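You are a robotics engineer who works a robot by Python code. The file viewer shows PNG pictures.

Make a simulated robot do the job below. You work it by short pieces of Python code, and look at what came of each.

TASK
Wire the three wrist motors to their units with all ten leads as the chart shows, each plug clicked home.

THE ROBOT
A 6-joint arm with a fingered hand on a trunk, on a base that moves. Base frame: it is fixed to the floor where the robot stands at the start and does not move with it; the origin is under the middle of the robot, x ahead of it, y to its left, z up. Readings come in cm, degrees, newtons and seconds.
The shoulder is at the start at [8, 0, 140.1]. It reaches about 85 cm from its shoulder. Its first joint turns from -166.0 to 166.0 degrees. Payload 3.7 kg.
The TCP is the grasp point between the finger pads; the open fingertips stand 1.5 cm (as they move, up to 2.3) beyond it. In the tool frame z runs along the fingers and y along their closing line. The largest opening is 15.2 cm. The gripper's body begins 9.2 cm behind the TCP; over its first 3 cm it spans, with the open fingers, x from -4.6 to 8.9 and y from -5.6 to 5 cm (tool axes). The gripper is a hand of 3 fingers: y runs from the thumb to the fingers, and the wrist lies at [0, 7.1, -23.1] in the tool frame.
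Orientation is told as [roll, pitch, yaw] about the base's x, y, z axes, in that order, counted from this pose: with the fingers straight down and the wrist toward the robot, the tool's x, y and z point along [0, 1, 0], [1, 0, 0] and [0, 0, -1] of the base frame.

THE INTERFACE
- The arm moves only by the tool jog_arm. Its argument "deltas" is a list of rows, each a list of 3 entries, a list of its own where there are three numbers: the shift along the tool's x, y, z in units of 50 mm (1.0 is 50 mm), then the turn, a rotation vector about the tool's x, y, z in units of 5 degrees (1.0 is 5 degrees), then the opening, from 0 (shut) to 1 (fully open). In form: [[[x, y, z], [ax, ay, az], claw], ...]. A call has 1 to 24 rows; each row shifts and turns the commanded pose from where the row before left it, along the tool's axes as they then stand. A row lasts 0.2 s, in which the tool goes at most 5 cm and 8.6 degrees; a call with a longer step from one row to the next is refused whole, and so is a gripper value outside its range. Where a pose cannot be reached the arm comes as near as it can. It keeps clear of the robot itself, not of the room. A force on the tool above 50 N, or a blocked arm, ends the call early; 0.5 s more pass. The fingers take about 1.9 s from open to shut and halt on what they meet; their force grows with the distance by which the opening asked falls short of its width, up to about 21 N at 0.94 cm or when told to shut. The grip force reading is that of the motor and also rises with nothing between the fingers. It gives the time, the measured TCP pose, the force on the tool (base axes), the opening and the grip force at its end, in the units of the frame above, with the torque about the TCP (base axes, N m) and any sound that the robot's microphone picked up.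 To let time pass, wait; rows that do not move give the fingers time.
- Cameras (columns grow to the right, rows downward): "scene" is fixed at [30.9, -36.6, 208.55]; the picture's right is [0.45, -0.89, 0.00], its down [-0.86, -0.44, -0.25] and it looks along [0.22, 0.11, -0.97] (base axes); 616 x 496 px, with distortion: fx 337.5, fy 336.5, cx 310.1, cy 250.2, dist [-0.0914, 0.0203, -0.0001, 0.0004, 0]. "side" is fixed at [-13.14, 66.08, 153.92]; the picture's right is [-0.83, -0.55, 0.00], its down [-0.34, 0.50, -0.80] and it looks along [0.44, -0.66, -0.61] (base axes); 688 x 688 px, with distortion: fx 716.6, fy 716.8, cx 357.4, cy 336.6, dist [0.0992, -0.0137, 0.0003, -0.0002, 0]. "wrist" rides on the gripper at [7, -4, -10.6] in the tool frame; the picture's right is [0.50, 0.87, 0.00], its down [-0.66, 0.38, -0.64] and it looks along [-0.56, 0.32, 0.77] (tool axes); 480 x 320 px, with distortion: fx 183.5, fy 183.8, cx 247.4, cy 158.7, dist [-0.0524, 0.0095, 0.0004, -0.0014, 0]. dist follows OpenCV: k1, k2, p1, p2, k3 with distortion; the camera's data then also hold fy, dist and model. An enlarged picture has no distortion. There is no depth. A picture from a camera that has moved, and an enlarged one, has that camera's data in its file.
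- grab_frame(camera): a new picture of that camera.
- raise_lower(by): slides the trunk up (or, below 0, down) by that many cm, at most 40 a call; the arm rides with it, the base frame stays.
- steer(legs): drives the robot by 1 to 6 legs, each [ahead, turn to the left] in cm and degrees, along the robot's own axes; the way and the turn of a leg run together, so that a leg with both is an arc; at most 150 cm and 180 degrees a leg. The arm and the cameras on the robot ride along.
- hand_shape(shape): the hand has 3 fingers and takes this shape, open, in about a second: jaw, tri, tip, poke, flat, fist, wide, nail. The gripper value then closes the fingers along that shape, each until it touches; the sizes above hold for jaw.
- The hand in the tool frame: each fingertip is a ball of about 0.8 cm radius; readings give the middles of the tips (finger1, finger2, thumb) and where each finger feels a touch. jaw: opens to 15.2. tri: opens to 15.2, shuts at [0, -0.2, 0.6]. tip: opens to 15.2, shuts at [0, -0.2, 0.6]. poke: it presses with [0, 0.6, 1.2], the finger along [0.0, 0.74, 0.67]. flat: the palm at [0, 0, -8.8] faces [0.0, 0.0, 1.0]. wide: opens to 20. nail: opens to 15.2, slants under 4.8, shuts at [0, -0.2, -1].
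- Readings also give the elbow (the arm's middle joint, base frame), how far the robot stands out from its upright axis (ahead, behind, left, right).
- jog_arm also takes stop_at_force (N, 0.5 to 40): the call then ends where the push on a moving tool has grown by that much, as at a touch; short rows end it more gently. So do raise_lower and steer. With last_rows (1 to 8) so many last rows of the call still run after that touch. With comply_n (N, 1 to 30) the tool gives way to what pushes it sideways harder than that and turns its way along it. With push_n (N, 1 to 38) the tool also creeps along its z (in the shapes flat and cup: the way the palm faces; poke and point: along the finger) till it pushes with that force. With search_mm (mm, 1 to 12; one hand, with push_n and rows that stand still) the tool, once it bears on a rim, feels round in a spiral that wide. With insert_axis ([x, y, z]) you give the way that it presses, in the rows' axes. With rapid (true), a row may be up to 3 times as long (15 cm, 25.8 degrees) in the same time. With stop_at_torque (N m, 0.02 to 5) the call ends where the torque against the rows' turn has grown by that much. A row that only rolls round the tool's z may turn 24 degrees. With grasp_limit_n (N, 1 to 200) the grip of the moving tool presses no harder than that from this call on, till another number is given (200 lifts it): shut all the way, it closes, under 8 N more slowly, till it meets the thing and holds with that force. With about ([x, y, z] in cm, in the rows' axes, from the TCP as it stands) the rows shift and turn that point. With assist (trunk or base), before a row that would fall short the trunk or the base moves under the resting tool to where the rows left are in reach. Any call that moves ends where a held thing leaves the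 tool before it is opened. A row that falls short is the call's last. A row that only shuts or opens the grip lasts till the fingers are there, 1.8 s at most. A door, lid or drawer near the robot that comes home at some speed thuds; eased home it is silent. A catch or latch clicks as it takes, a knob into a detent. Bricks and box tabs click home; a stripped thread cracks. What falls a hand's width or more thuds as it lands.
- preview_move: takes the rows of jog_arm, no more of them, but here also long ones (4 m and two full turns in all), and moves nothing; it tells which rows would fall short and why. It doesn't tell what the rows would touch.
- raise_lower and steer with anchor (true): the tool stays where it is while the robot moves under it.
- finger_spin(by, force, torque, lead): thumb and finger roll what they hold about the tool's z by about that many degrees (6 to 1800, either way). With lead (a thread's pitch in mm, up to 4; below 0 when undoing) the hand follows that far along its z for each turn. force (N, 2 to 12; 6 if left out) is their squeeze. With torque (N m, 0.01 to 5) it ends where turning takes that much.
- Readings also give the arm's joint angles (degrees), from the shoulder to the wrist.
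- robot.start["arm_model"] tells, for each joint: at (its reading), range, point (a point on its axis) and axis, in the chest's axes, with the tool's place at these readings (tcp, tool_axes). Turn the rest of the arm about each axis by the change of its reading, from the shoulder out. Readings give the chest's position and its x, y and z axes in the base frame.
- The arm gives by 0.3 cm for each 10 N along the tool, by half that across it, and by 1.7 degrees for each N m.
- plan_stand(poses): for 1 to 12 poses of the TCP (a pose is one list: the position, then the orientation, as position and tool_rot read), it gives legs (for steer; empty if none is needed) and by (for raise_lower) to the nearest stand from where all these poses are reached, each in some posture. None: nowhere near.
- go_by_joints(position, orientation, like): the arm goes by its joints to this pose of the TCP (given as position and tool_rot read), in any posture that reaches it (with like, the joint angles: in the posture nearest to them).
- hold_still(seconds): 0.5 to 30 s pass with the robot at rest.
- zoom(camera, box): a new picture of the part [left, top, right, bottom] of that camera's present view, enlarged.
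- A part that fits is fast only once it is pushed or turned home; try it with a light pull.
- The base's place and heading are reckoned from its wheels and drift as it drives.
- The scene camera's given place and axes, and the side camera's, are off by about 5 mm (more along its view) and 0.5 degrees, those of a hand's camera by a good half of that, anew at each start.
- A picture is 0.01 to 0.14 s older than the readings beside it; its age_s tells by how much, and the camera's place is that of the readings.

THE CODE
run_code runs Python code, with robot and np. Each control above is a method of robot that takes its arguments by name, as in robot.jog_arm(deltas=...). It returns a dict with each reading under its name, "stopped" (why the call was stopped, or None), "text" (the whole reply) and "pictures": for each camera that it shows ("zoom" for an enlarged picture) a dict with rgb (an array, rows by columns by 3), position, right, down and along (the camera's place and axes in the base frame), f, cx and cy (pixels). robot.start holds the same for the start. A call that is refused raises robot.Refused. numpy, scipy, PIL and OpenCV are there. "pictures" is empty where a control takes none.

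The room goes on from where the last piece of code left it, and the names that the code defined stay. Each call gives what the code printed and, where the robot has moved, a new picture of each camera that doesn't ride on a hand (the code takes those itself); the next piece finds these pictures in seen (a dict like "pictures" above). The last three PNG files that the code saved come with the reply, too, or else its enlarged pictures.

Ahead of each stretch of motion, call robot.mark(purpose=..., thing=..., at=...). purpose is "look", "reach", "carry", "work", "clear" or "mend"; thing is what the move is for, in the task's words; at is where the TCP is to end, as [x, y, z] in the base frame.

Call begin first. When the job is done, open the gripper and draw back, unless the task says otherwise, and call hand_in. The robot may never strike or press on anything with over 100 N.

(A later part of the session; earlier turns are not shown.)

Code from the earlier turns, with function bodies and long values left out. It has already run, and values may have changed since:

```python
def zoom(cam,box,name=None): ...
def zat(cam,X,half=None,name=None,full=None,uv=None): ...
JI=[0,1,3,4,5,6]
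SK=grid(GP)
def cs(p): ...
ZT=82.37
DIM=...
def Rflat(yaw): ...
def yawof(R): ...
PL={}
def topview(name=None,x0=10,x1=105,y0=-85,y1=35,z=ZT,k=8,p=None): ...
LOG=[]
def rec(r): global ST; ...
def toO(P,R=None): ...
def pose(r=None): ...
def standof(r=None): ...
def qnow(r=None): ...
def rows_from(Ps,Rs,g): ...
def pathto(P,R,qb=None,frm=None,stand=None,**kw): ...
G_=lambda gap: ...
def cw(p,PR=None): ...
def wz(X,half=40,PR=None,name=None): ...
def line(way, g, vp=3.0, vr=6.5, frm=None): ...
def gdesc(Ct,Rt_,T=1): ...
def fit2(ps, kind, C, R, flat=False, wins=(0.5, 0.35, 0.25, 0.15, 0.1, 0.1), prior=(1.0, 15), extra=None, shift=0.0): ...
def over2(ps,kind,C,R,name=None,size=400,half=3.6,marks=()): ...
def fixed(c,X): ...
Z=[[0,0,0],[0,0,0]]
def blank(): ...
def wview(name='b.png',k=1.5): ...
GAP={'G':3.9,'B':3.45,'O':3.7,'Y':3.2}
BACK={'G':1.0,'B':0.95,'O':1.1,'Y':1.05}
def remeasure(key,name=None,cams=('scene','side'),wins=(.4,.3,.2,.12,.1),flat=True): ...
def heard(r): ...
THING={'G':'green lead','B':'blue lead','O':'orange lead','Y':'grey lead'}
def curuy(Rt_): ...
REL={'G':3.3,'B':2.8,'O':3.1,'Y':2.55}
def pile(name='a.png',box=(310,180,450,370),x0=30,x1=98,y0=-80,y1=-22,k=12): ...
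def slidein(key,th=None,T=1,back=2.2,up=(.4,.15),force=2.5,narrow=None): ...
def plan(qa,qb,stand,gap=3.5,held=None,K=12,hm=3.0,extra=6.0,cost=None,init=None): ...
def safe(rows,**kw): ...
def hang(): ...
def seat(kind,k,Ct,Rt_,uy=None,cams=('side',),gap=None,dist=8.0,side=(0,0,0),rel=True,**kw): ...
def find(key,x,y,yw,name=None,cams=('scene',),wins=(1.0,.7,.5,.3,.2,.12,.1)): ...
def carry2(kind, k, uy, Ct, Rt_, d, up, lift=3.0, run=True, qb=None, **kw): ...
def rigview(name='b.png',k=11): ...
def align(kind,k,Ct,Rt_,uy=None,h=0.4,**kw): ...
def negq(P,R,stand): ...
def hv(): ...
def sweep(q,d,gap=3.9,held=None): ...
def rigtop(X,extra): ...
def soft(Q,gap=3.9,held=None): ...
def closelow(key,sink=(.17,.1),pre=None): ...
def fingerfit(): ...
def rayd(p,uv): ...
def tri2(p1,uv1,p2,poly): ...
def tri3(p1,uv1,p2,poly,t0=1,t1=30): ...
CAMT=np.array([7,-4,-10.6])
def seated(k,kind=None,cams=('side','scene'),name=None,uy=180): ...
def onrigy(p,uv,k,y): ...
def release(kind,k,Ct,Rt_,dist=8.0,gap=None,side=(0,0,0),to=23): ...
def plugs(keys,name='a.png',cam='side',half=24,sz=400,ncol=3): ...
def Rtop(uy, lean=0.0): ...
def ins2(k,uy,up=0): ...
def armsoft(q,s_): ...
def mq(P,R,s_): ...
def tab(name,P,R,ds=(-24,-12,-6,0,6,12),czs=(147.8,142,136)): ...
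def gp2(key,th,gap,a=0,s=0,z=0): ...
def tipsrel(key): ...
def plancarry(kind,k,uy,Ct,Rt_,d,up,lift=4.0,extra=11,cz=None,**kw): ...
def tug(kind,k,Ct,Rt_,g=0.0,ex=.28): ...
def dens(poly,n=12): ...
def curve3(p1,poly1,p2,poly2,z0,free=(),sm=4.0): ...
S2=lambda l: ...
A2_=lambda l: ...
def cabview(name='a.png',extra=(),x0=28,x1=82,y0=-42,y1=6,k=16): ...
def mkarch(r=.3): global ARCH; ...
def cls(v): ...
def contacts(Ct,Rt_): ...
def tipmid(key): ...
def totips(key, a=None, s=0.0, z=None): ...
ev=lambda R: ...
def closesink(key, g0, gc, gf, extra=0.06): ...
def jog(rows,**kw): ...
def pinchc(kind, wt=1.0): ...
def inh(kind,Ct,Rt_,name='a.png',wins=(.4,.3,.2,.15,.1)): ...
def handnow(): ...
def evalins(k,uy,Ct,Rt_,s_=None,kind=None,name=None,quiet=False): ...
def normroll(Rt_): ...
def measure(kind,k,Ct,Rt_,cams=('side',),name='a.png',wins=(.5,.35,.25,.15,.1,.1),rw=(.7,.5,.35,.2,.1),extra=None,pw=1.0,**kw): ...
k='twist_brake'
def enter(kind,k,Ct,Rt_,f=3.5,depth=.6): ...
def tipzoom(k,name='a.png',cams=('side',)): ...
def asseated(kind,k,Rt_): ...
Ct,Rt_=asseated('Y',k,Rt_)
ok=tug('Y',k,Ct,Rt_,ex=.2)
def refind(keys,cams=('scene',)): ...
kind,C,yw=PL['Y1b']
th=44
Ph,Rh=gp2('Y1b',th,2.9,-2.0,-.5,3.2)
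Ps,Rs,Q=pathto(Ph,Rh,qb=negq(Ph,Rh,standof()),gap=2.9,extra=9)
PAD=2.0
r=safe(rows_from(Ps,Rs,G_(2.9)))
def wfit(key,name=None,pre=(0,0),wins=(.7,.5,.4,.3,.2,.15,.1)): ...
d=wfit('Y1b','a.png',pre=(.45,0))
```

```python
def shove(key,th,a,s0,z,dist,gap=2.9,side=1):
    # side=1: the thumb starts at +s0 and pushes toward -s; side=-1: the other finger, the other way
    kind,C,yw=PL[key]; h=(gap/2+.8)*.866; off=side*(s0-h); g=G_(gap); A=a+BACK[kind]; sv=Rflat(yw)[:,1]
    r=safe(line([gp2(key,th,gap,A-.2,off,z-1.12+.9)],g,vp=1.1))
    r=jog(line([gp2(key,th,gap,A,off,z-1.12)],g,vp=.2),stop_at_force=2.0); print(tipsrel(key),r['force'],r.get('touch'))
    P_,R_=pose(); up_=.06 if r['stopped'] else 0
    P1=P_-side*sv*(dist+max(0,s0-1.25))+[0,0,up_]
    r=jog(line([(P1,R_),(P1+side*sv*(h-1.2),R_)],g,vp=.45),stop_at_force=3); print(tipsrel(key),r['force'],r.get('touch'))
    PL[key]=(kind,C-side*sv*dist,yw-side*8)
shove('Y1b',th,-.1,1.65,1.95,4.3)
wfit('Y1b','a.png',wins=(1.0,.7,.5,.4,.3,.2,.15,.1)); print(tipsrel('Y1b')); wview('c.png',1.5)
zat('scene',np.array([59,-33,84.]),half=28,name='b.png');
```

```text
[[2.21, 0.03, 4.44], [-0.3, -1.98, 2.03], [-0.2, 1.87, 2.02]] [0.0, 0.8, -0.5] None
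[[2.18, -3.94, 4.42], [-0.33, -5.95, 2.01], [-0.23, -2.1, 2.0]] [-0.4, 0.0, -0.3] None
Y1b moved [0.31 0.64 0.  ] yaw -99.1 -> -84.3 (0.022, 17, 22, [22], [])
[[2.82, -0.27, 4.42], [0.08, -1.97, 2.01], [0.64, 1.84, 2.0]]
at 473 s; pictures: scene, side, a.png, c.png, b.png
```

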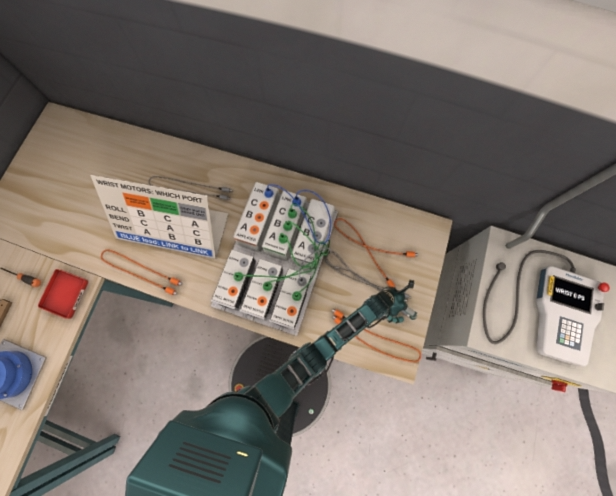

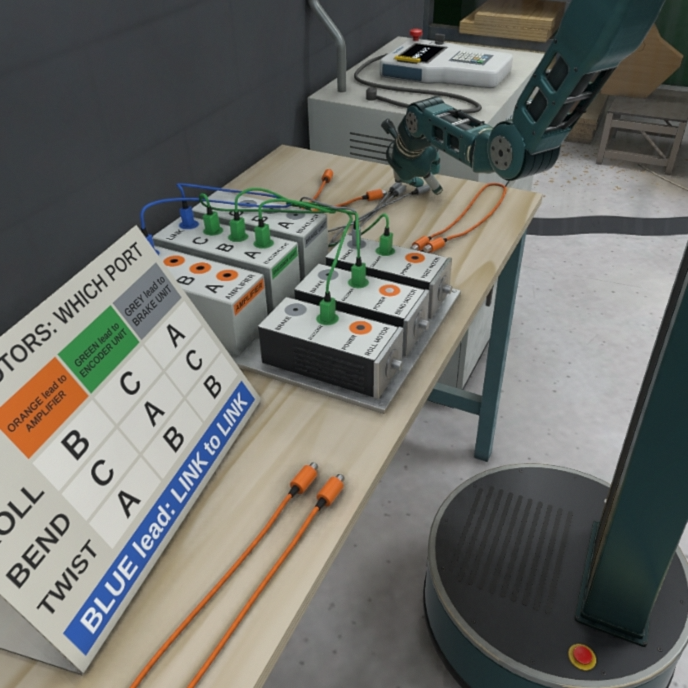

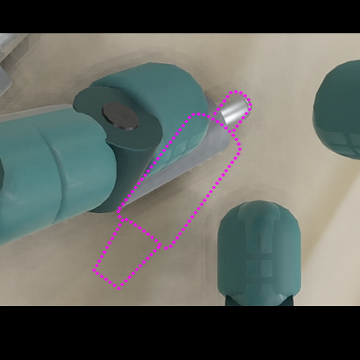

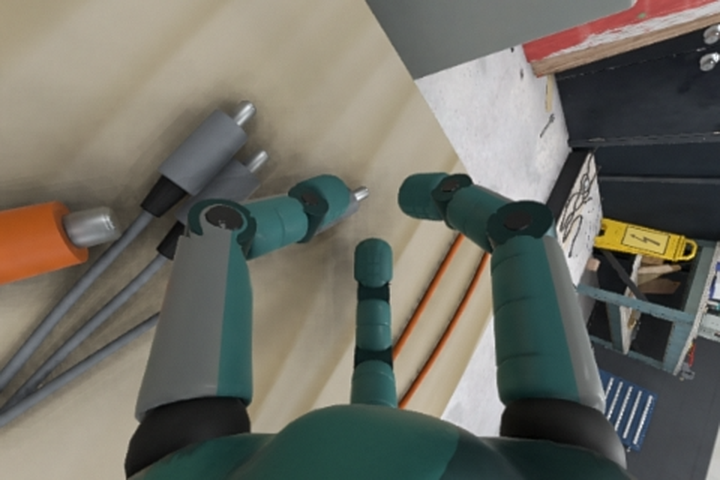

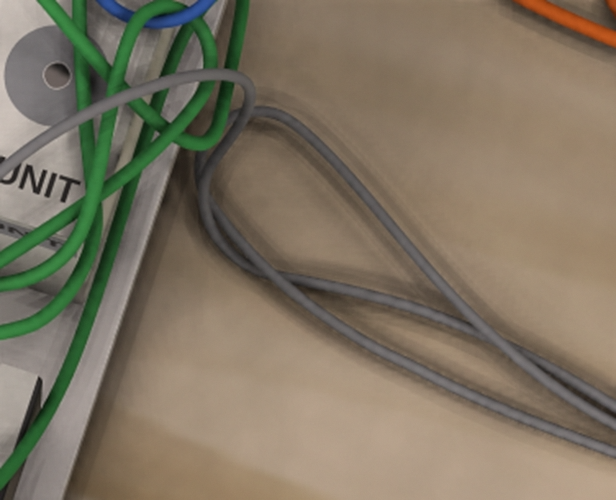

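```python
def multifit(key,C,yw,cams=('wrist','side'),name='a.png',shift=.4,wins=(.8,.6,.45,.3,.2,.15,.1)):
    kind=PL[key][0]; C=np.r_[C[:2],ZT+DIM[kind]['H']/2]; ps=[cw(wz(C,half=62)) if c=='wrist' else fixed(c,C-[.4,0,0]) for c in cams]
    for p in ps[1:]: p['position']=p['position']+np.array([.4,0,0])
    C2,R2,q=fit2(ps,kind,C,Rflat(yw),flat=True,wins=wins,shift=shift); print(key,C2.round(2),'yaw %.1f'%yawof(R2),q)
    if name: over2(ps,kind,C2,R2,name,size=400,half=4.5)
    PL[key]=(kind,C2,yawof(R2))
multifit('Y1b',np.array([55.6,-63.6]),-105,cams=('wrist','side','scene')); print(tipsrel('Y1b'))
```

```text
Y1b [ 56.03 -63.59  83.15] yaw -109.8 (0.015, 212, 252, [60, 114, 78], [[0.04, -0.05], [0.03, 0.02]])
[[2.89, -0.13, 4.42], [1.15, -2.84, 2.01], [0.01, 0.84, 2.0]]
at 473 s; pictures: a.png
```

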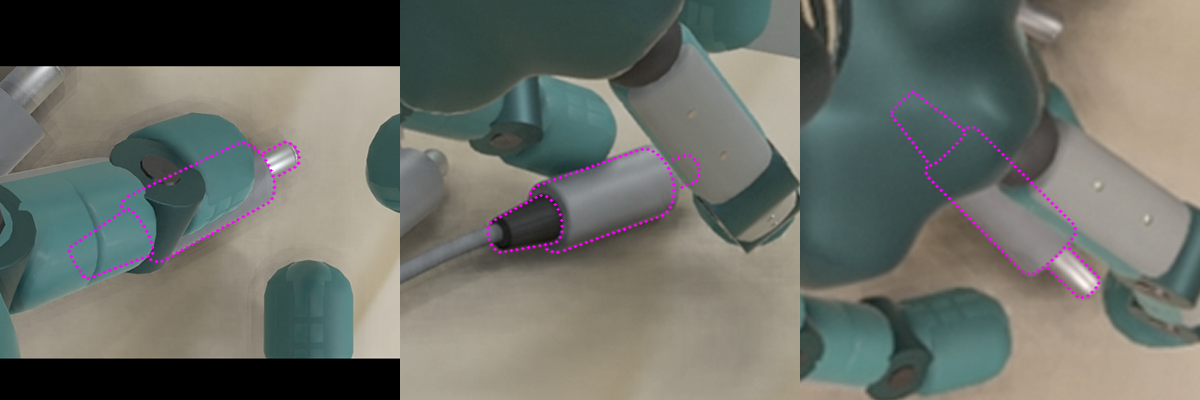

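```python
kind,C,yw=PL['Y1b']; sv=Rflat(yw)[:,1]; g=G_(2.9)
r=jog(line([gp2('Y1b',th,2.9,.3,-.35,.95),gp2('Y1b',th,2.9,.15,-.35,.68),gp2('Y1b',th,2.9,.15,-2.2,.66),gp2('Y1b',th,2.9,.15,-3.6,.6)],g,vp=[.4,.2,.4,.4],vr=5),stop_at_force=3); print(tipsrel('Y1b'),r['force'],r.get('touch'))
multifit('Y1b',C-sv*3.0,yw-5,cams=('wrist','side','scene')); print(tipsrel('Y1b'))
```

```text
[[1.6, -3.65, 4.42], [-0.91, -5.67, 2.02], [-0.8, -1.82, 1.99]] [-0.1, 0.1, 0.5] [None, None, [-0.58, -2.12, 0.92]]
Y1b [ 53.39 -62.48  83.15] yaw -120.6 (0.017, 217, 269, [81, 80, 108], [[-0.14, -0.09], [0.07, -0.24]])
[[1.87, -0.44, 4.42], [-0.23, -2.89, 2.02], [-0.84, 0.91, 1.99]]
at 477 s; pictures: scene, side, a.png
```

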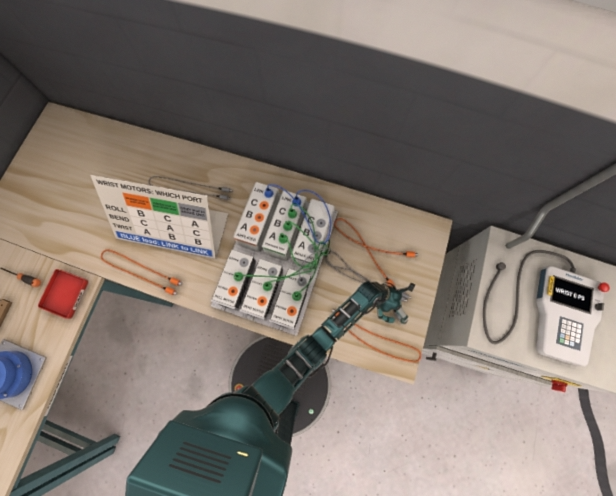

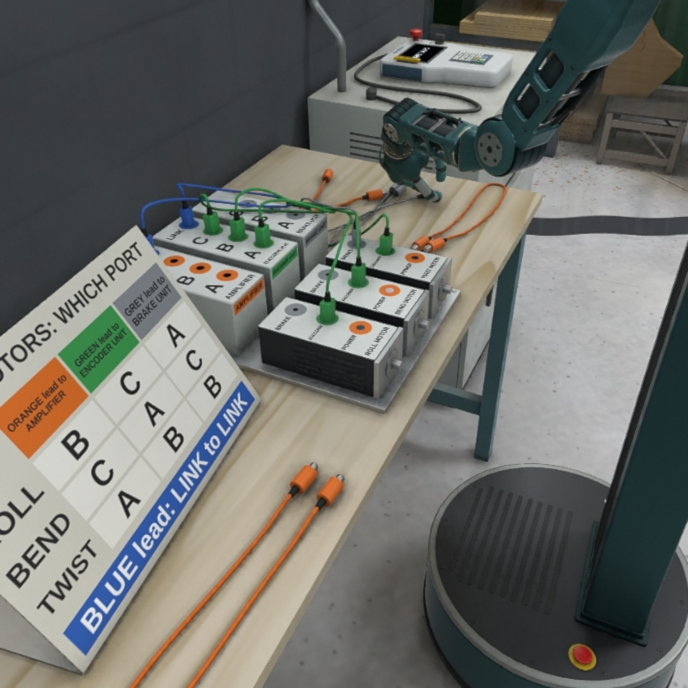

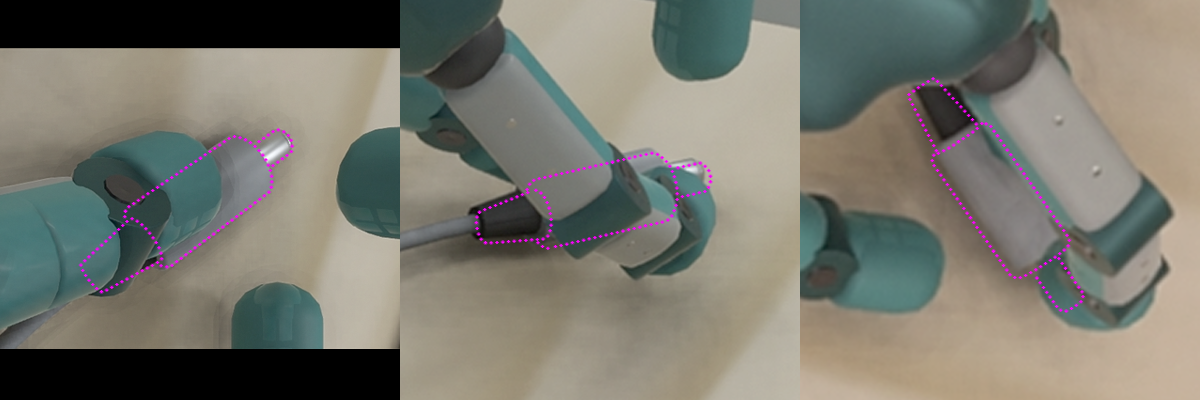

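```python
def sink(key,th,gap=2.9,a=-1.1,name='a.png',up=.5):
    kind=PL[key][0]; A=a+BACK[kind]; g=G_(gap); assert negq(*gp2(key,th,gap,A),standof()) is not None
    r=jog(line([gp2(key,th,gap,A,0,up),gp2(key,th,gap,A,0,.1),gp2(key,th,gap,A,0,-.7)],g,vp=[.45,.25,.13],vr=4),stop_at_force=2.5); print(tipsrel(key),r['force'],r.get('touch'))
    wfit(key,name,wins=(.6,.45,.3,.2,.15,.1)); t=np.array(tipsrel(key)); print(t.tolist(),'mid',t[1:].mean(0).round(2),'skew %.1f'%np.degrees(np.arctan2(t[2,0]-t[1,0],t[2,1]-t[1,1])))
th=50; print(mq(*gp2('Y1b',th,2.9),standof())); sink('Y1b',th)
```

```text
2/ 15/10
STOPPED: stopped in row 9: the force on the tool changed by as much as was aske
[[1.0, 0.27, 3.53], [-1.3, -1.72, 0.9], [-1.17, 2.13, 0.9]] [0.6, -0.3, 1.2] [None, None, [-0.55, -2.42, 1.43]]
Y1b moved [0.28 0.03 0.  ] yaw -120.6 -> -120.4 (0.024, 125, 136, [136], [])
[[1.16, 0.04, 3.53], [-1.14, -1.94, 0.9], [-1.0, 1.9, 0.9]] mid [-1.07 -0.02  0.9 ] skew 2.1
at 479 s; pictures: scene, side, a.png
```

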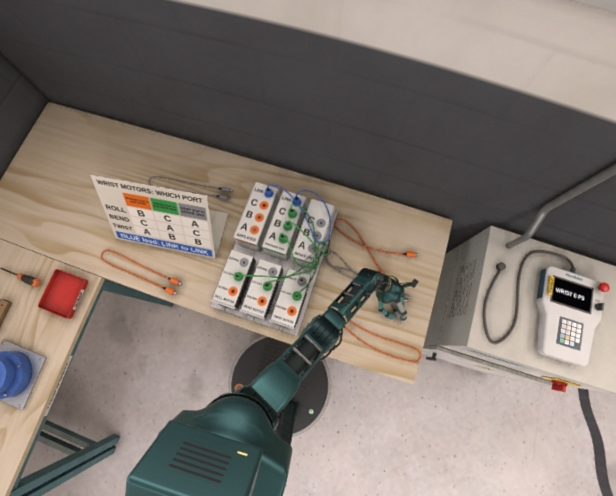

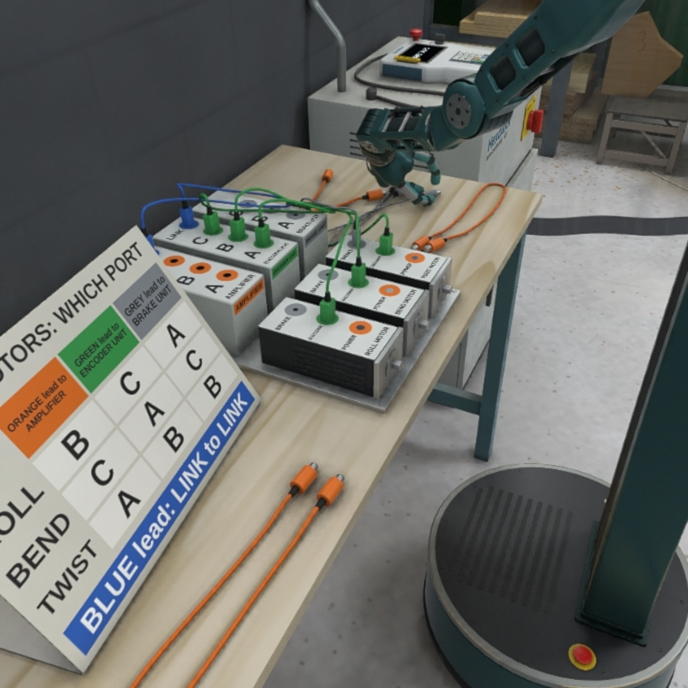

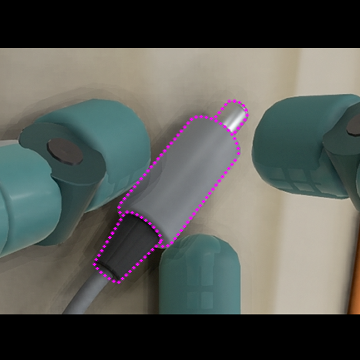

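```python
import inspect
print(pose())
```

```text
(array([ 54.03, -61.79,  84.53]), array([[ 0.14, -0.91, -0.39],
       [-0.74,  0.17, -0.66],
       [ 0.66,  0.38, -0.65]]))
at 479 s; pictures: none, as the robot has not moved
```

```python
print(DIM,BACK,GAP,REL,THING,PAD)
print(tipsrel('Y1b'),ST['finger_gap'])
wview('b.png',2); pile('a.png')
```

```text
{'O': {'rd': 1, 'L': 3.3, 'W': 2.06, 'H': 2.06, 'Lt': 1.2, 'w': 1.03, 'h': 1.1, 'Lk': 1.4, 'k1': 1.12, 'k2': 0.72}, 'Y': {'rd': 1, 'L': 3.2, 'W': 1.55, 'H': 1.55, 'Lt': 1.15, 'w': 0.65, 'h': 0.7, 'Lk': 1.4, 'k1': 1.1, 'k2': 0.72}, 'G': {'rd': 0, 'L': 3.1, 'W': 2.22, 'H': 1.6, 'Lt': 1.08, 'w': 1.5, 'h': 0.8, 'Lk': 1.4, 'k1': 1.12, 'k2': 0.72}, 'B': {'rd': 0, 'L': 3.0, 'W': 1.8, 'H': 1.42, 'Lt': 1.1, 'w': 1.1, 'h': 0.85, 'Lk': 1.4, 'k1': 1.12, 'k2': 0.72}} {'G': 1.0, 'B': 0.95, 'O': 1.1, 'Y': 1.05} {'G': 3.9, 'B': 3.45, 'O': 3.3, 'Y': 2.9} {'G': 3.3, 'B': 2.8, 'O': 3.1, 'Y': 2.55} {'G': 'green lead', 'B': 'blue lead', 'O': 'orange lead', 'Y': 'grey lead'} 2.0
[[1.16, 0.04, 3.53], [-1.14, -1.94, 0.9], [-1.0, 1.9, 0.9]] 2.95
at 479 s; pictures: b.png, a.png
```

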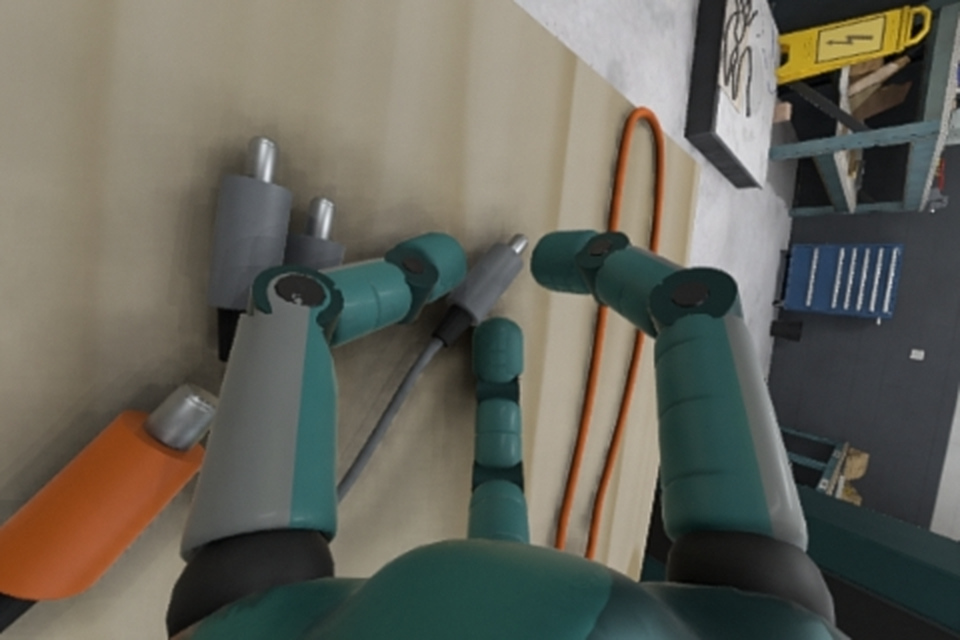

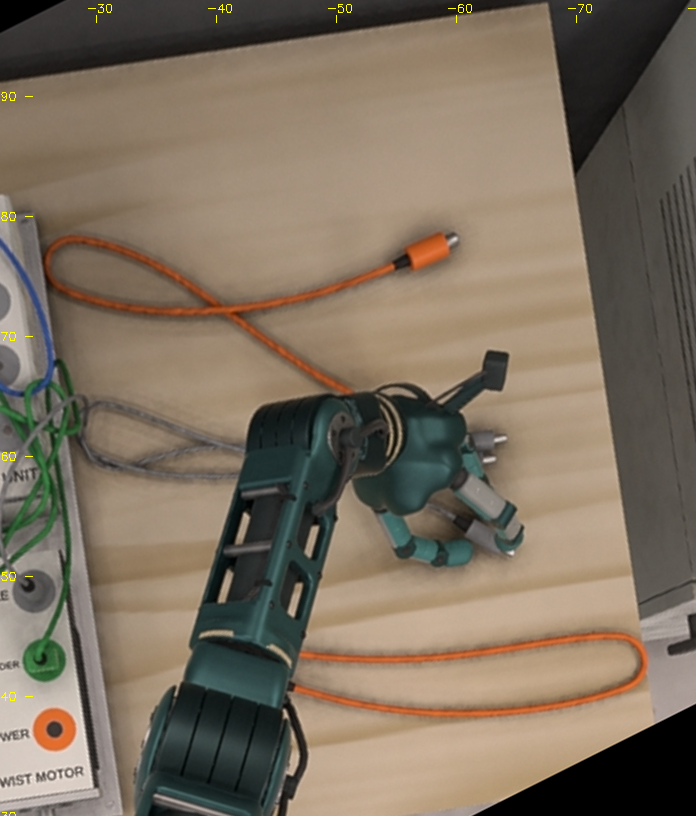

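```python
P_,R_=pose(); e=ev(R_)
robot.mark(purpose='reach',thing='grey lead',at=toO(P_).tolist())
P1=P_-e*.45/4; P2=P1-e*.45/4; P3=P2-e*.1-np.array([0,0,.04])
rows=line([(P1,R_),(P2,R_),(P3,R_)],[G_(2.45),G_(2.0),G_(1.4)],vp=1.0)+[Z+[G_(1.4)]]*4
r=jog(rows,grasp_limit_n=9); GRIP=G_(1.4)
print(r['finger_gap'],r['finger_force'],r['force'],r.get('touch'),tipsrel('Y1b'))
wview('b.png',2)
```

```text
2.04 8.9 [0.7, 0.1, 2.3] [None, [-1.21, 0.2, 0.46], [-0.28, -1.07, 0.46]] [[-0.5, -0.23, 2.5], [-1.06, -1.38, 1.27], [-1.07, 1.19, 1.13]]
at 481 s; pictures: scene, side, b.png
```

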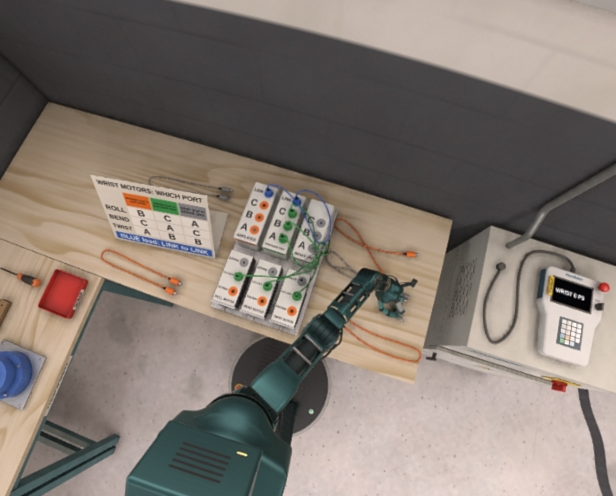

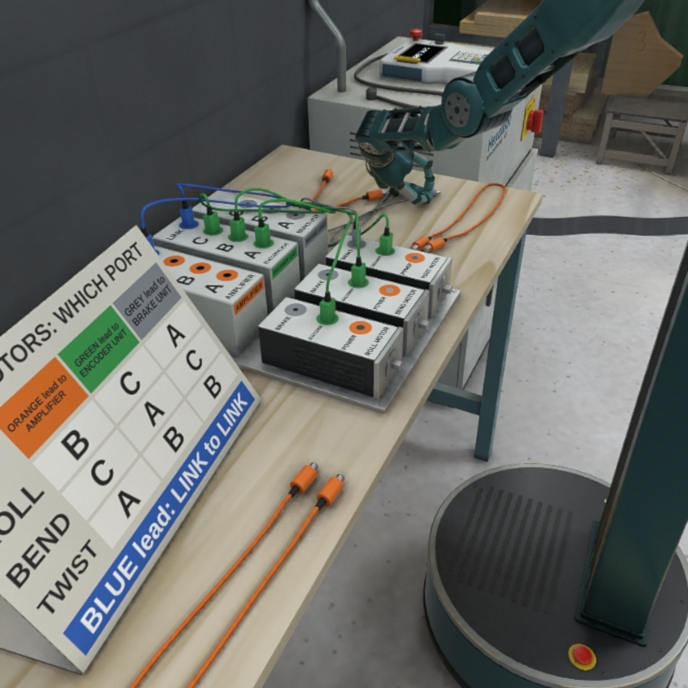

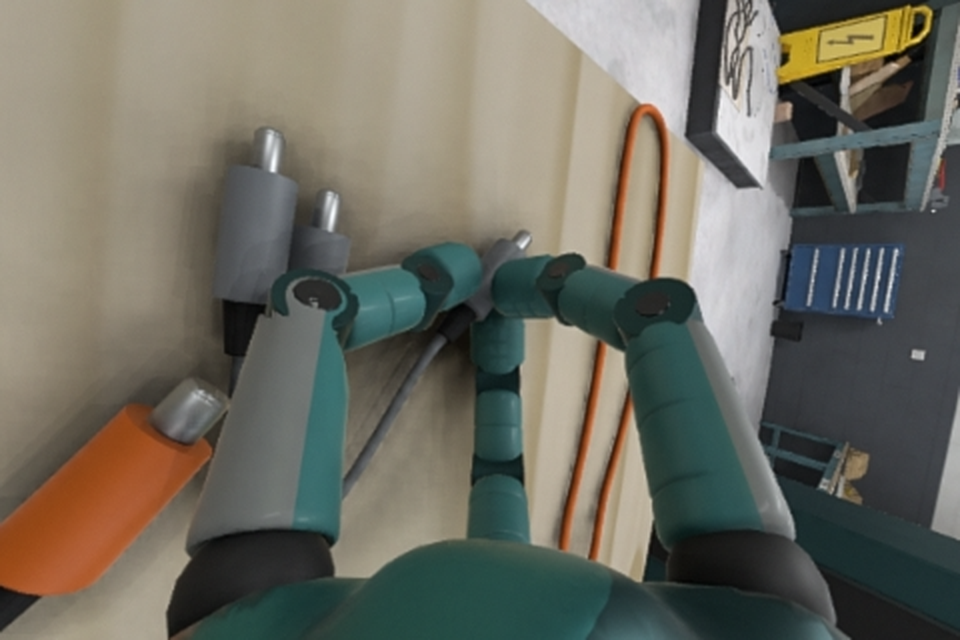

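```python
P_,R_=pose(); kind,C,yw=PL['Y1b']; Ct=R_.T@(C-P_); Rt_=R_.T@Rflat(yw)
robot.mark(purpose='carry',thing='grey lead',at=toO(SK['brkB']+[0,0,6]).tolist())
r=jog(line([(P_+[0,0,1.6],R_)],0.0,vp=.8)); print(r['force'],r['finger_gap'],r['finger_force'],r.get('touch'))
Ct,Rt_=inh('Y',Ct,Rt_,'a.png'); print(gdesc(Ct,Rt_)); wview('b.png',2)
```

```text
[-0.2, 0.5, 0.1] 1.85 9.0 [None, [-1.1, 0.09, 0.63], [-0.4, -1.09, 0.55]]
in hand [-0.3  -0.23  1.58] (0.008, 74, 87, [87], []) theta 48.1 side -0.6 roll 12.5 tips(a,s,u) [[-0.61, 0.24, 1.65], [-1.03, -1.11, 0.8], [-1.05, 1.37, 0.1]]
1.85 9.0 [None, ([-1.07, -0.66, 0.25], 21), ([-1.1, 0.71, 0.3], 23)]
theta 48.1 side -0.6 roll 0.5 tips(a,s,u) [[-0.61, -0.1, 1.66], [-1.03, -1.26, 0.55], [-1.05, 1.32, 0.38]]
at 481 s; pictures: scene, side, a.png, b.png
```

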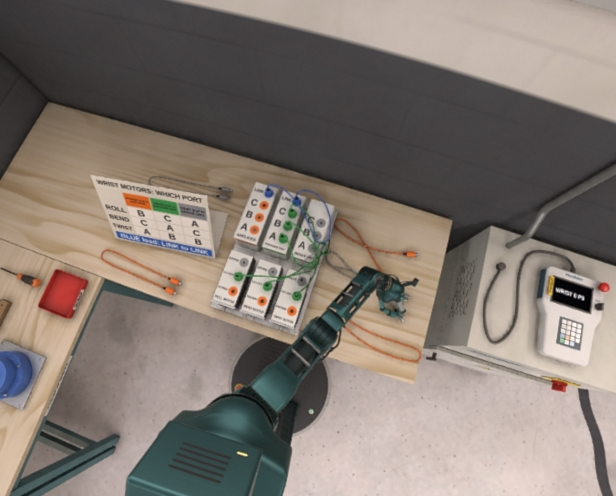

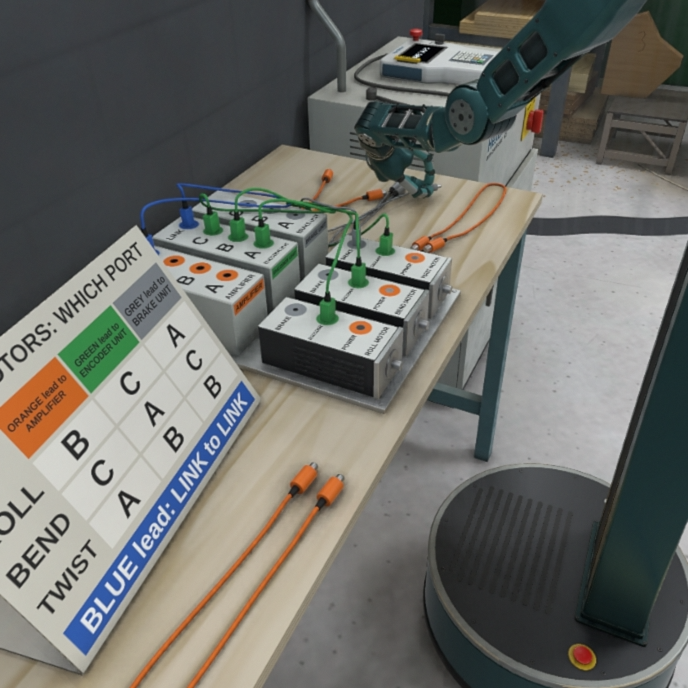

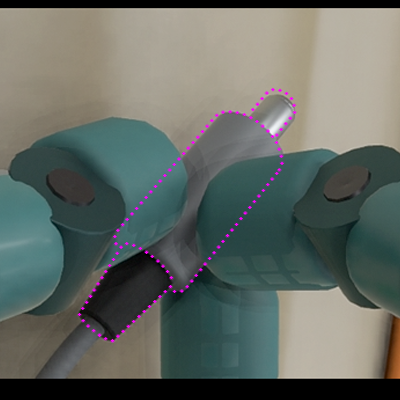

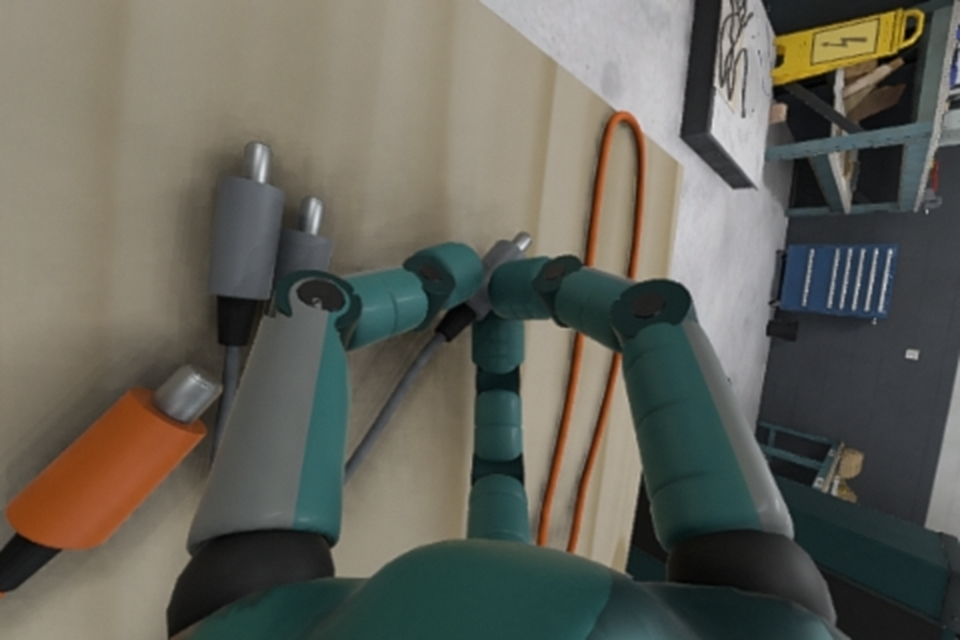

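```python
print(len(LOG))
for i,l in enumerate(LOG[-62:]):
    t=l.get('touch'); ft=np.array(l['fingertips'])
    print(len(LOG)-62+i,'%.1f'%l['time'] if 'time' in l else '',l['finger_gap'],l['finger_force'],np.round(l['position'],1) if 'position' in l else '',l['force'],[None if x is None else x for x in t] if t else None,'d %.2f'%np.linalg.norm(ft[1]-ft[2]),(l.get('heard') or ''))
blank()
```

```text
173
111 351.6 2.17 6.2 [ 76.6 -51.7  85.4] [-0.8, -0.1, -1.1] [None, [-1.21, 0.36, 0.47], [-0.19, -1.3, 0.59]] d 3.24 
112 353.3 2.17 6.0 [ 76.6 -51.5  84.3] [-0.3, 0.0, 1.4] [[0.89, 0.11, 1.23], [-1.2, 0.39, 0.52], [-0.26, -1.44, 0.61]] d 3.24 
113 355.9 3.88 0.1 [ 66.6 -47.7  88.2] [0.6, 0.4, 0.7] None d 4.85 
114 357.6 3.88 0.0 [ 69.5 -51.9  84.9] [0.4, 0.7, 0.3] None d 4.85 
115 359.9 3.95 0.1 [ 67.9 -49.2  84.7] [0.3, -1.0, 1.7] None d 4.85 
116 361.1 3.88 0.0 [ 68.  -49.4  84.6] [-0.1, -1.2, 1.4] None d 4.90 
117 363.2 1.7 17.6 [ 68.1 -49.6  84.7] [0.1, -1.9, 3.1] [[0.02, 0.0, 1.27], [-1.46, 0.54, 0.64], [-0.35, -1.56, 0.6]] d 3.40 
118 366.1 1.67 15.2 [ 66.1 -44.6  98.9] [-0.1, 0.8, -0.3] [[-0.24, -0.23, 0.81], [-1.41, 0.56, 0.58], [-0.38, -1.45, 0.56]] d 3.40 
119 369.7 1.64 15.1 [ 50.8 -47.5  98.8] [0.6, 0.3, -0.8] [[-0.43, -0.23, 0.8], [-1.4, 0.54, 0.62], [-0.31, -1.51, 0.61]] d 3.40 
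120 373.1 1.59 15.0 [ 45.8 -31.6 108.5] [0.2, 0.7, -0.6] [[-0.43, -0.18, 0.69], [-1.32, 0.51, 0.63], [-0.34, -1.46, 0.6]] d 3.40 
121 377.3 1.6 14.5 [ 38.3 -16.2  96.7] [0.9, 0.2, -0.8] [[-0.5, -0.22, 0.68], [-1.45, 0.5, 0.62], [-0.31, -1.47, 0.54]] d 3.40 
122 378.8 1.6 15.3 [ 38.2 -15.8  94.4] [-0.5, 0.2, -0.8] [[-0.44, -0.15, 0.61], [-1.36, 0.52, 0.63], [-0.33, -1.51, 0.55]] d 3.40 
123 381.2 1.59 20.6 [ 38.2 -16.   93.3] [0.3, 0.2, 0.8] [[-0.51, -0.22, 0.79], [-1.35, 0.44, 0.58], [-0.35, -1.52, 0.63]] d 3.38 
124 383.1 1.6 20.8 [ 38.2 -15.9  92.8] [-0.8, -0.2, 10.9] [[-0.49, -0.19, 0.92], [-1.36, 0.48, 0.63], [-0.33, -1.49, 0.59]] d 3.38 snap
125 384.5 1.57 21.3 [ 38.5 -16.   92.9] [-0.5, 0.6, -7.6] [[-0.52, -0.28, 0.92], [-1.42, 0.53, 0.55], [-0.33, -1.49, 0.56]] d 3.25 
126 388.1 3.29 0.0 [ 35.  -16.3 101.6] [0.5, 0.1, -0.8] None d 4.25 
127 393.5 2.98 0.1 [ 50.5 -38.2 106.2] [0.1, -0.1, -0.3] None d 3.99 
128 396.9 2.98 0.0 [ 57.4 -61.8  96.4] [0.3, 0.8, -0.2] None d 3.99 
129 398.5 2.98 0.0 [ 57.5 -61.8  87.6] [0.5, -0.8, 0.7] None d 3.99 
130 400.1 1.3 0.0 [ 57.9 -64.8  85.5] [-0.4, 0.4, -0.7] None d 2.61 
131 402.2 1.31 0.1 [ 57.8 -64.7  85. ] [0.3, 0.0, 1.1] [None, [-2.53, 0.98, 0.46], None] d 2.55 
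132 404.8 1.36 0.1 [ 57.7 -68.7  85. ] [-0.3, -0.5, 0.0] None d 2.64 
133 407.0 2.88 0.0 [ 54.8 -63.4  85.7] [0.5, 0.8, 0.0] None d 3.91 
134 408.3 2.88 0.1 [ 54.8 -63.3  85.4] [-0.9, 0.0, -0.9] None d 3.91 
135 411.4 2.81 0.0 [ 51.  -61.9  85. ] [0.7, 0.4, 0.9] [None, None, [-0.58, -2.05, 1.05]] d 3.91 
136 414.2 2.86 0.0 [ 52.5 -61.8  84.1] [-0.1, -0.2, 1.3] [None, None, [-0.51, -2.37, 1.49]] d 3.79 
137 416.3 2.14 21.0 [ 52.5 -61.5  84.1] [-0.3, -1.5, 3.9] [[-0.24, -0.23, 0.56], [-1.11, 0.12, 0.8], [-0.44, -0.93, 0.44]] d 2.34 
138 417.2 2.15 14.0 [ 52.4 -61.4  85.6] [0.0, 0.1, -1.1] [[-0.32, 0.07, 0.42], [-0.91, 0.14, 0.86], [-0.39, -0.97, 0.51]] d 2.45 
139 420.2 1.65 9.3 [ 52.4 -61.4  85.6] [0.7, 1.0, -0.4] [None, [-1.08, 0.1, 0.89], [-0.42, -0.95, 0.6]] d 2.32 
140 421.7 1.74 9.4 [ 52.5 -61.4  84.2] [-0.2, 0.0, -0.2] [None, [-1.08, 0.1, 0.9], [-0.42, -1.07, 0.64]] d 2.31 
141 422.4 1.94 0.0 [ 52.5 -61.4  84.3] [-0.5, -0.6, 1.1] [None, [-1.09, -0.02, 0.6], [-0.45, -1.11, 0.71]] d 2.62 
142 423.9 1.99 0.1 [ 52.6 -61.6  84.4] [0.0, 0.2, 2.6] [None, [-1.18, 0.11, 0.61], [-0.54, -1.08, 0.63]] d 2.64 
143 425.2 2.81 0.1 [ 52.6 -61.6  84.3] [0.2, -0.4, -0.4] None d 3.73 
144 426.9 2.53 0.1 [ 52.7 -61.7  84.2] [0.0, 0.4, 2.0] [None, None, [-0.51, -2.19, 1.54]] d 3.73 
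145 429.1 2.06 20.0 [ 52.6 -61.8  84.1] [0.3, 0.3, 5.5] [[-0.18, -0.12, 0.63], [-1.11, 0.18, 0.47], [-0.45, -1.05, 0.5]] d 2.37 
146 429.9 1.79 7.2 [ 52.7 -61.8  85.3] [0.2, 0.4, -0.6] [None, [-1.09, 0.13, 0.81], [-0.42, -0.73, 0.49]] d 2.26 
147 432.9 1.43 2.6 [ 52.7 -61.8  85.3] [0.5, -0.2, 0.0] [None, [-1.11, 0.11, 0.71], [-0.51, -0.96, 0.73]] d 2.35 
148 434.1 1.45 3.0 [ 52.8 -61.8  84.5] [0.3, -0.2, 0.0] [None, [-1.07, 0.09, 0.72], [-0.51, -0.91, 0.66]] d 2.35 
149 435.6 2.79 0.2 [ 52.8 -61.8  84.5] [0.1, -0.2, 0.6] None d 3.90 
150 438.1 2.59 0.0 [ 53.  -62.   84.2] [-1.1, 0.1, 1.9] [None, None, [-0.49, -2.35, 1.62]] d 3.72 
151 439.4 1.84 2.2 [ 53.1 -62.   84. ] [0.3, 0.4, 0.8] [None, [-1.09, 0.24, 0.57], [-0.29, -1.03, 0.54]] d 2.73 
152 440.8 1.76 8.9 [ 53.1 -61.9  84. ] [-0.2, -0.7, 2.9] [None, [-1.0, 0.22, 0.49], [-0.3, -1.01, 0.48]] d 2.70 
153 441.7 1.71 7.3 [ 52.9 -61.9  85.5] [0.3, 0.8, -0.5] [None, [-1.06, 0.2, 0.6], [-0.3, -0.95, 0.62]] d 2.86 
154 444.7 1.71 6.3 [ 52.9 -61.9  85.5] [0.3, -0.6, 0.4] [None, [-1.1, 0.16, 0.67], [-0.35, -1.12, 0.64]] d 2.86 
155 448.6 1.71 6.1 [ 47.1 -26.9 104.8] [-0.2, 0.2, 0.1] [None, [-1.05, 0.23, 0.62], [-0.28, -1.16, 0.61]] d 2.67 
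156 452.5 1.71 6.6 [ 47.4 -27.   96.1] [0.7, -0.8, 1.2] [None, [-1.09, 0.16, 0.58], [-0.3, -0.96, 0.64]] d 2.65 
157 453.7 1.71 6.3 [ 47.5 -27.   94.3] [0.1, -0.5, 1.6] [None, [-1.12, 0.22, 0.63], [-0.25, -0.97, 0.65]] d 2.65 
158 455.5 1.71 7.2 [ 47.4 -27.2  93.4] [0.3, 0.5, 3.9] [None, [-1.14, 0.22, 0.61], [-0.29, -0.95, 0.56]] d 2.65 
159 456.1 1.52 9.3 [ 47.4 -27.2  93.4] [0.7, -0.7, 3.6] [None, [-1.16, 0.27, 0.69], [-0.39, -0.96, 0.63]] d 2.50 
160 458.0 1.49 9.0 [ 47.5 -27.2  92.5] [-0.2, -0.9, 8.4] [None, [-1.12, 0.09, 1.09], [-0.43, -0.87, 0.55]] d 2.40 
161 458.8 1.43 18.8 [ 47.5 -27.2  92.5] [-0.6, -0.5, 8.0] [None, [-1.18, 0.09, 1.07], [-0.26, -0.76, 0.57]] d 2.34 
162 460.5 1.44 18.6 [ 47.4 -27.4  91.9] [0.9, -0.1, 13.5] [None, [-1.23, 0.12, 1.14], [-0.34, -0.77, 0.56]] d 2.34 snap
163 461.9 1.39 19.0 [ 47.5 -27.2  92. ] [0.2, -3.6, -7.5] [None, [-1.11, 0.14, 1.18], [-0.28, -0.83, 0.62]] d 2.23 
164 464.9 2.95 0.1 [ 48.6 -30.6 103. ] [0.5, 0.3, -0.1] None d 3.91 
165 467.7 2.95 0.1 [ 56.9 -61.8  87.4] [-0.5, -0.6, 0.3] None d 3.85 
166 468.7 2.95 0.0 [ 57.8 -64.6  86. ] [0.7, 0.0, 0.2] None d 3.85 
167 469.9 2.95 0.1 [ 58.1 -64.6  85.3] [0.0, 0.8, -0.5] None d 3.85 
168 473.0 2.98 0.1 [ 54.2 -64.5  85.3] [-0.4, 0.0, -0.3] None d 3.85 
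169 476.6 2.99 0.1 [ 52.  -62.2  85.3] [-0.1, 0.1, 0.5] [None, None, [-0.58, -2.12, 0.92]] d 3.85 
170 479.0 2.95 0.1 [ 53.3 -62.1  84.2] [0.6, -0.3, 1.2] [None, None, [-0.55, -2.42, 1.43]] d 3.85 
171 480.6 2.04 8.9 [ 53.3 -61.8  84.1] [0.7, 0.1, 2.3] [None, [-1.21, 0.2, 0.46], [-0.28, -1.07, 0.46]] d 2.58 
172 481.5 1.85 9.0 [ 53.3 -61.9  85.6] [-0.2, 0.5, 0.1] [None, [-1.1, 0.09, 0.63], [-0.4, -1.09, 0.55]] d 2.58
at 481 s; pictures: a.png
```

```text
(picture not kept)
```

```python
for uy in (240,255,270,285): evalins('brkB',uy,Ct,Rt_)
evalins('brkB',265,Ct,Rt_,name='a.png',quiet=True)
p=cs(zoom('scene',[255,165,375,285])); topview('b.png',x0=38,x1=84,y0=-42,y1=2,k=18,p=p,z=95)
zat('side',SK['brkB'],half=75,name='c.png')
print(qnow())
```

```text
brkB 240   6/ 13/ 7 hard {'units': (0.4, 0)} soft {'G1': (0.1, 1), 'G3': (0.1, 7), 'B': (-0.1, 1)} cam [ 67.2 -36.9 101.4]
brkB 255  23/ 14/ 9 hard {'units': (0.4, 0)} soft {'B': (-0.2, 1)} cam [ 70.7 -35.8 101.4]
brkB 270  30/ 18/12 hard {'units': (0.4, 0)} soft {'B': (-0.3, 1)} cam [ 73.7 -33.7 101.4]
brkB 285     --     hard {'units': (0.4, 0)} soft {'B': (-0.3, 1)} cam [ 76.2 -31.  101.4]
[ 26.3  34.4   0.   42.5 -39.4 -53.5 167. ]
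at 481 s; pictures: a.png, b.png, c.png
```

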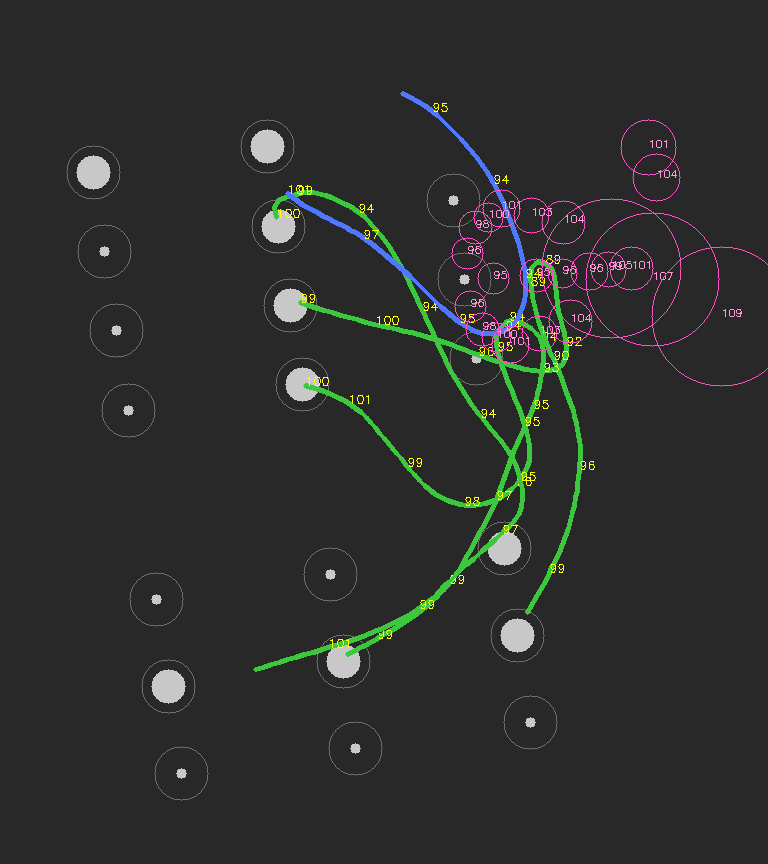

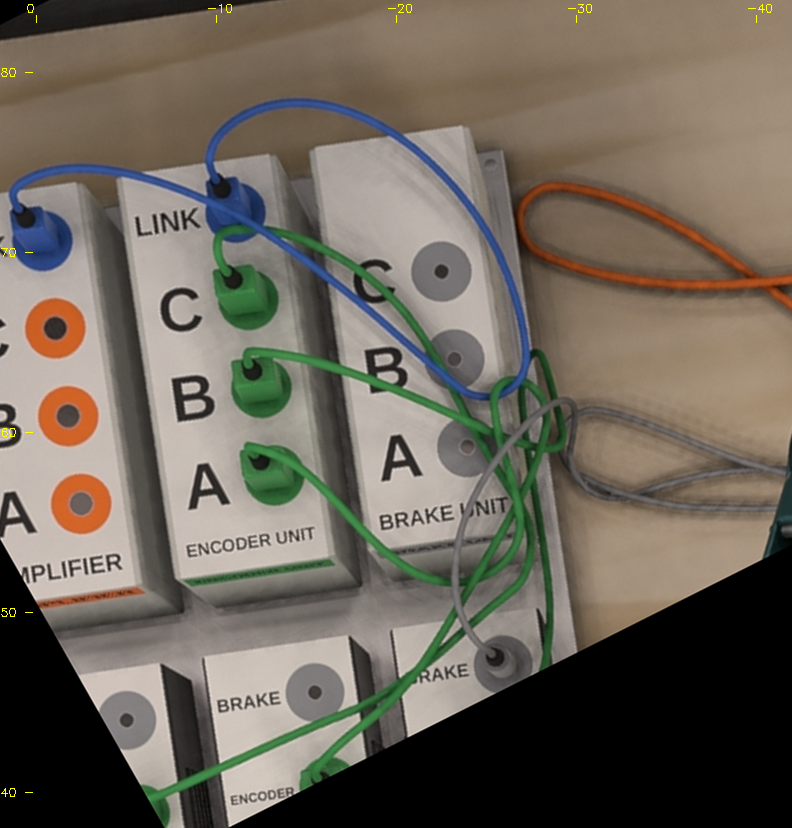

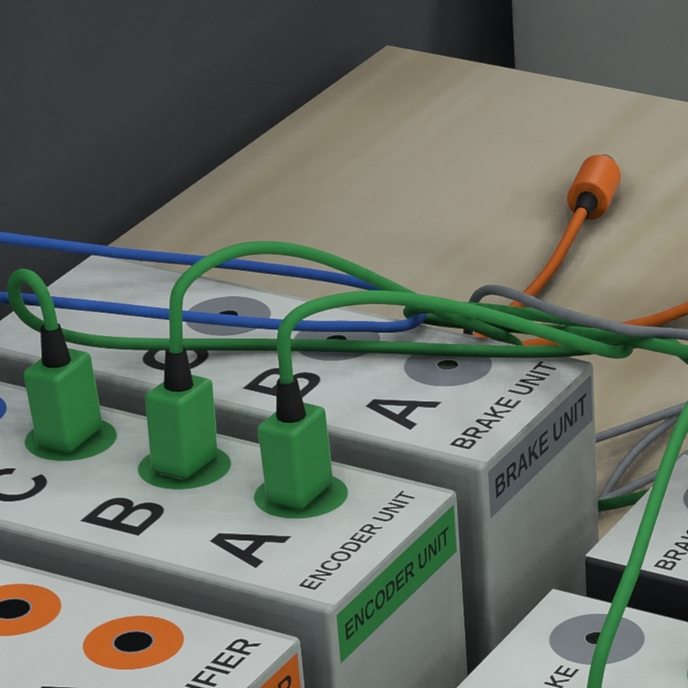

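```python
PAD=3.5
pre,rows,Ps,Rs,Q=plancarry('Y','brkB',268,Ct,Rt_,0,8.0,lift=3.0,extra=8)
PAD=2.0; blank()
```

```text
rows 16 len 43 arm clr 15.4 hand clr 4.5 margin 11.7 zmax 105 q [ 26.  32.   0.  54. -36. -61. 160.] [ 23.  40.   0.  69.  64. -81. 152.]
[[  0  54 -62  89  63 -60  99  26  32  54 -36 -61 160  10  15  10  15]
 [  2  56 -58  91  65 -58 101  25  34  59 -24 -69 157  11  16  11  16]
 [  4  59 -53  93  67 -55 103  24  36  65 -10 -77 154  11  16  11  16]
 [  6  60 -48  95  68 -52 105  25  38  69   3 -84 153  12  13  12  13]
 [  8  62 -43  97  70 -49 106  25  40  72  16 -88 154  12  11  12  11]
 [ 10  63 -38 100  71 -45 108  25  41  73  30 -89 155  13  10  13  10]
 [ 12  64 -33 102  72 -41 110  25  42  73  43 -89 156  13   7  13   7]
 [ 14  65 -28 105  73 -37 111  24  41  71  56 -85 155  12   6  12   6]
 [ 16  65 -24 105  73 -34 110  23  40  69  64 -81 152  11   5  11   5]]
at 481 s; pictures: a.png
```

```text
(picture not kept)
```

```python
def dtip(): t=np.array(ST['fingertips']); return round(float(np.linalg.norm(t[1]-t[2])),2)
r=safe(pre+rows); print(r['force'],r['finger_gap'],r['finger_force'],dtip(),r.get('touch'))
wview('b.png',2)
Ct,Rt_=inh('Y',Ct,Rt_,'a.png')
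```

```text
STOPPED: stopped in row 16: the held thing left the tool; the commanded pose is
[0.1, 0.0, 0.4] 1.29 0.1 2.63 None
in hand [-0.35 -0.27  1.73] (0.036, 19, 27, [27], []) theta 52.0 side -1.3 roll 4.2 tips(a,s,u) [[0.27, 0.0, 2.2], [-1.12, -1.29, 0.5], [-1.11, 1.33, 0.34]]
1.29 0.1 []
at 485 s; pictures: scene, side, b.png, a.png
```

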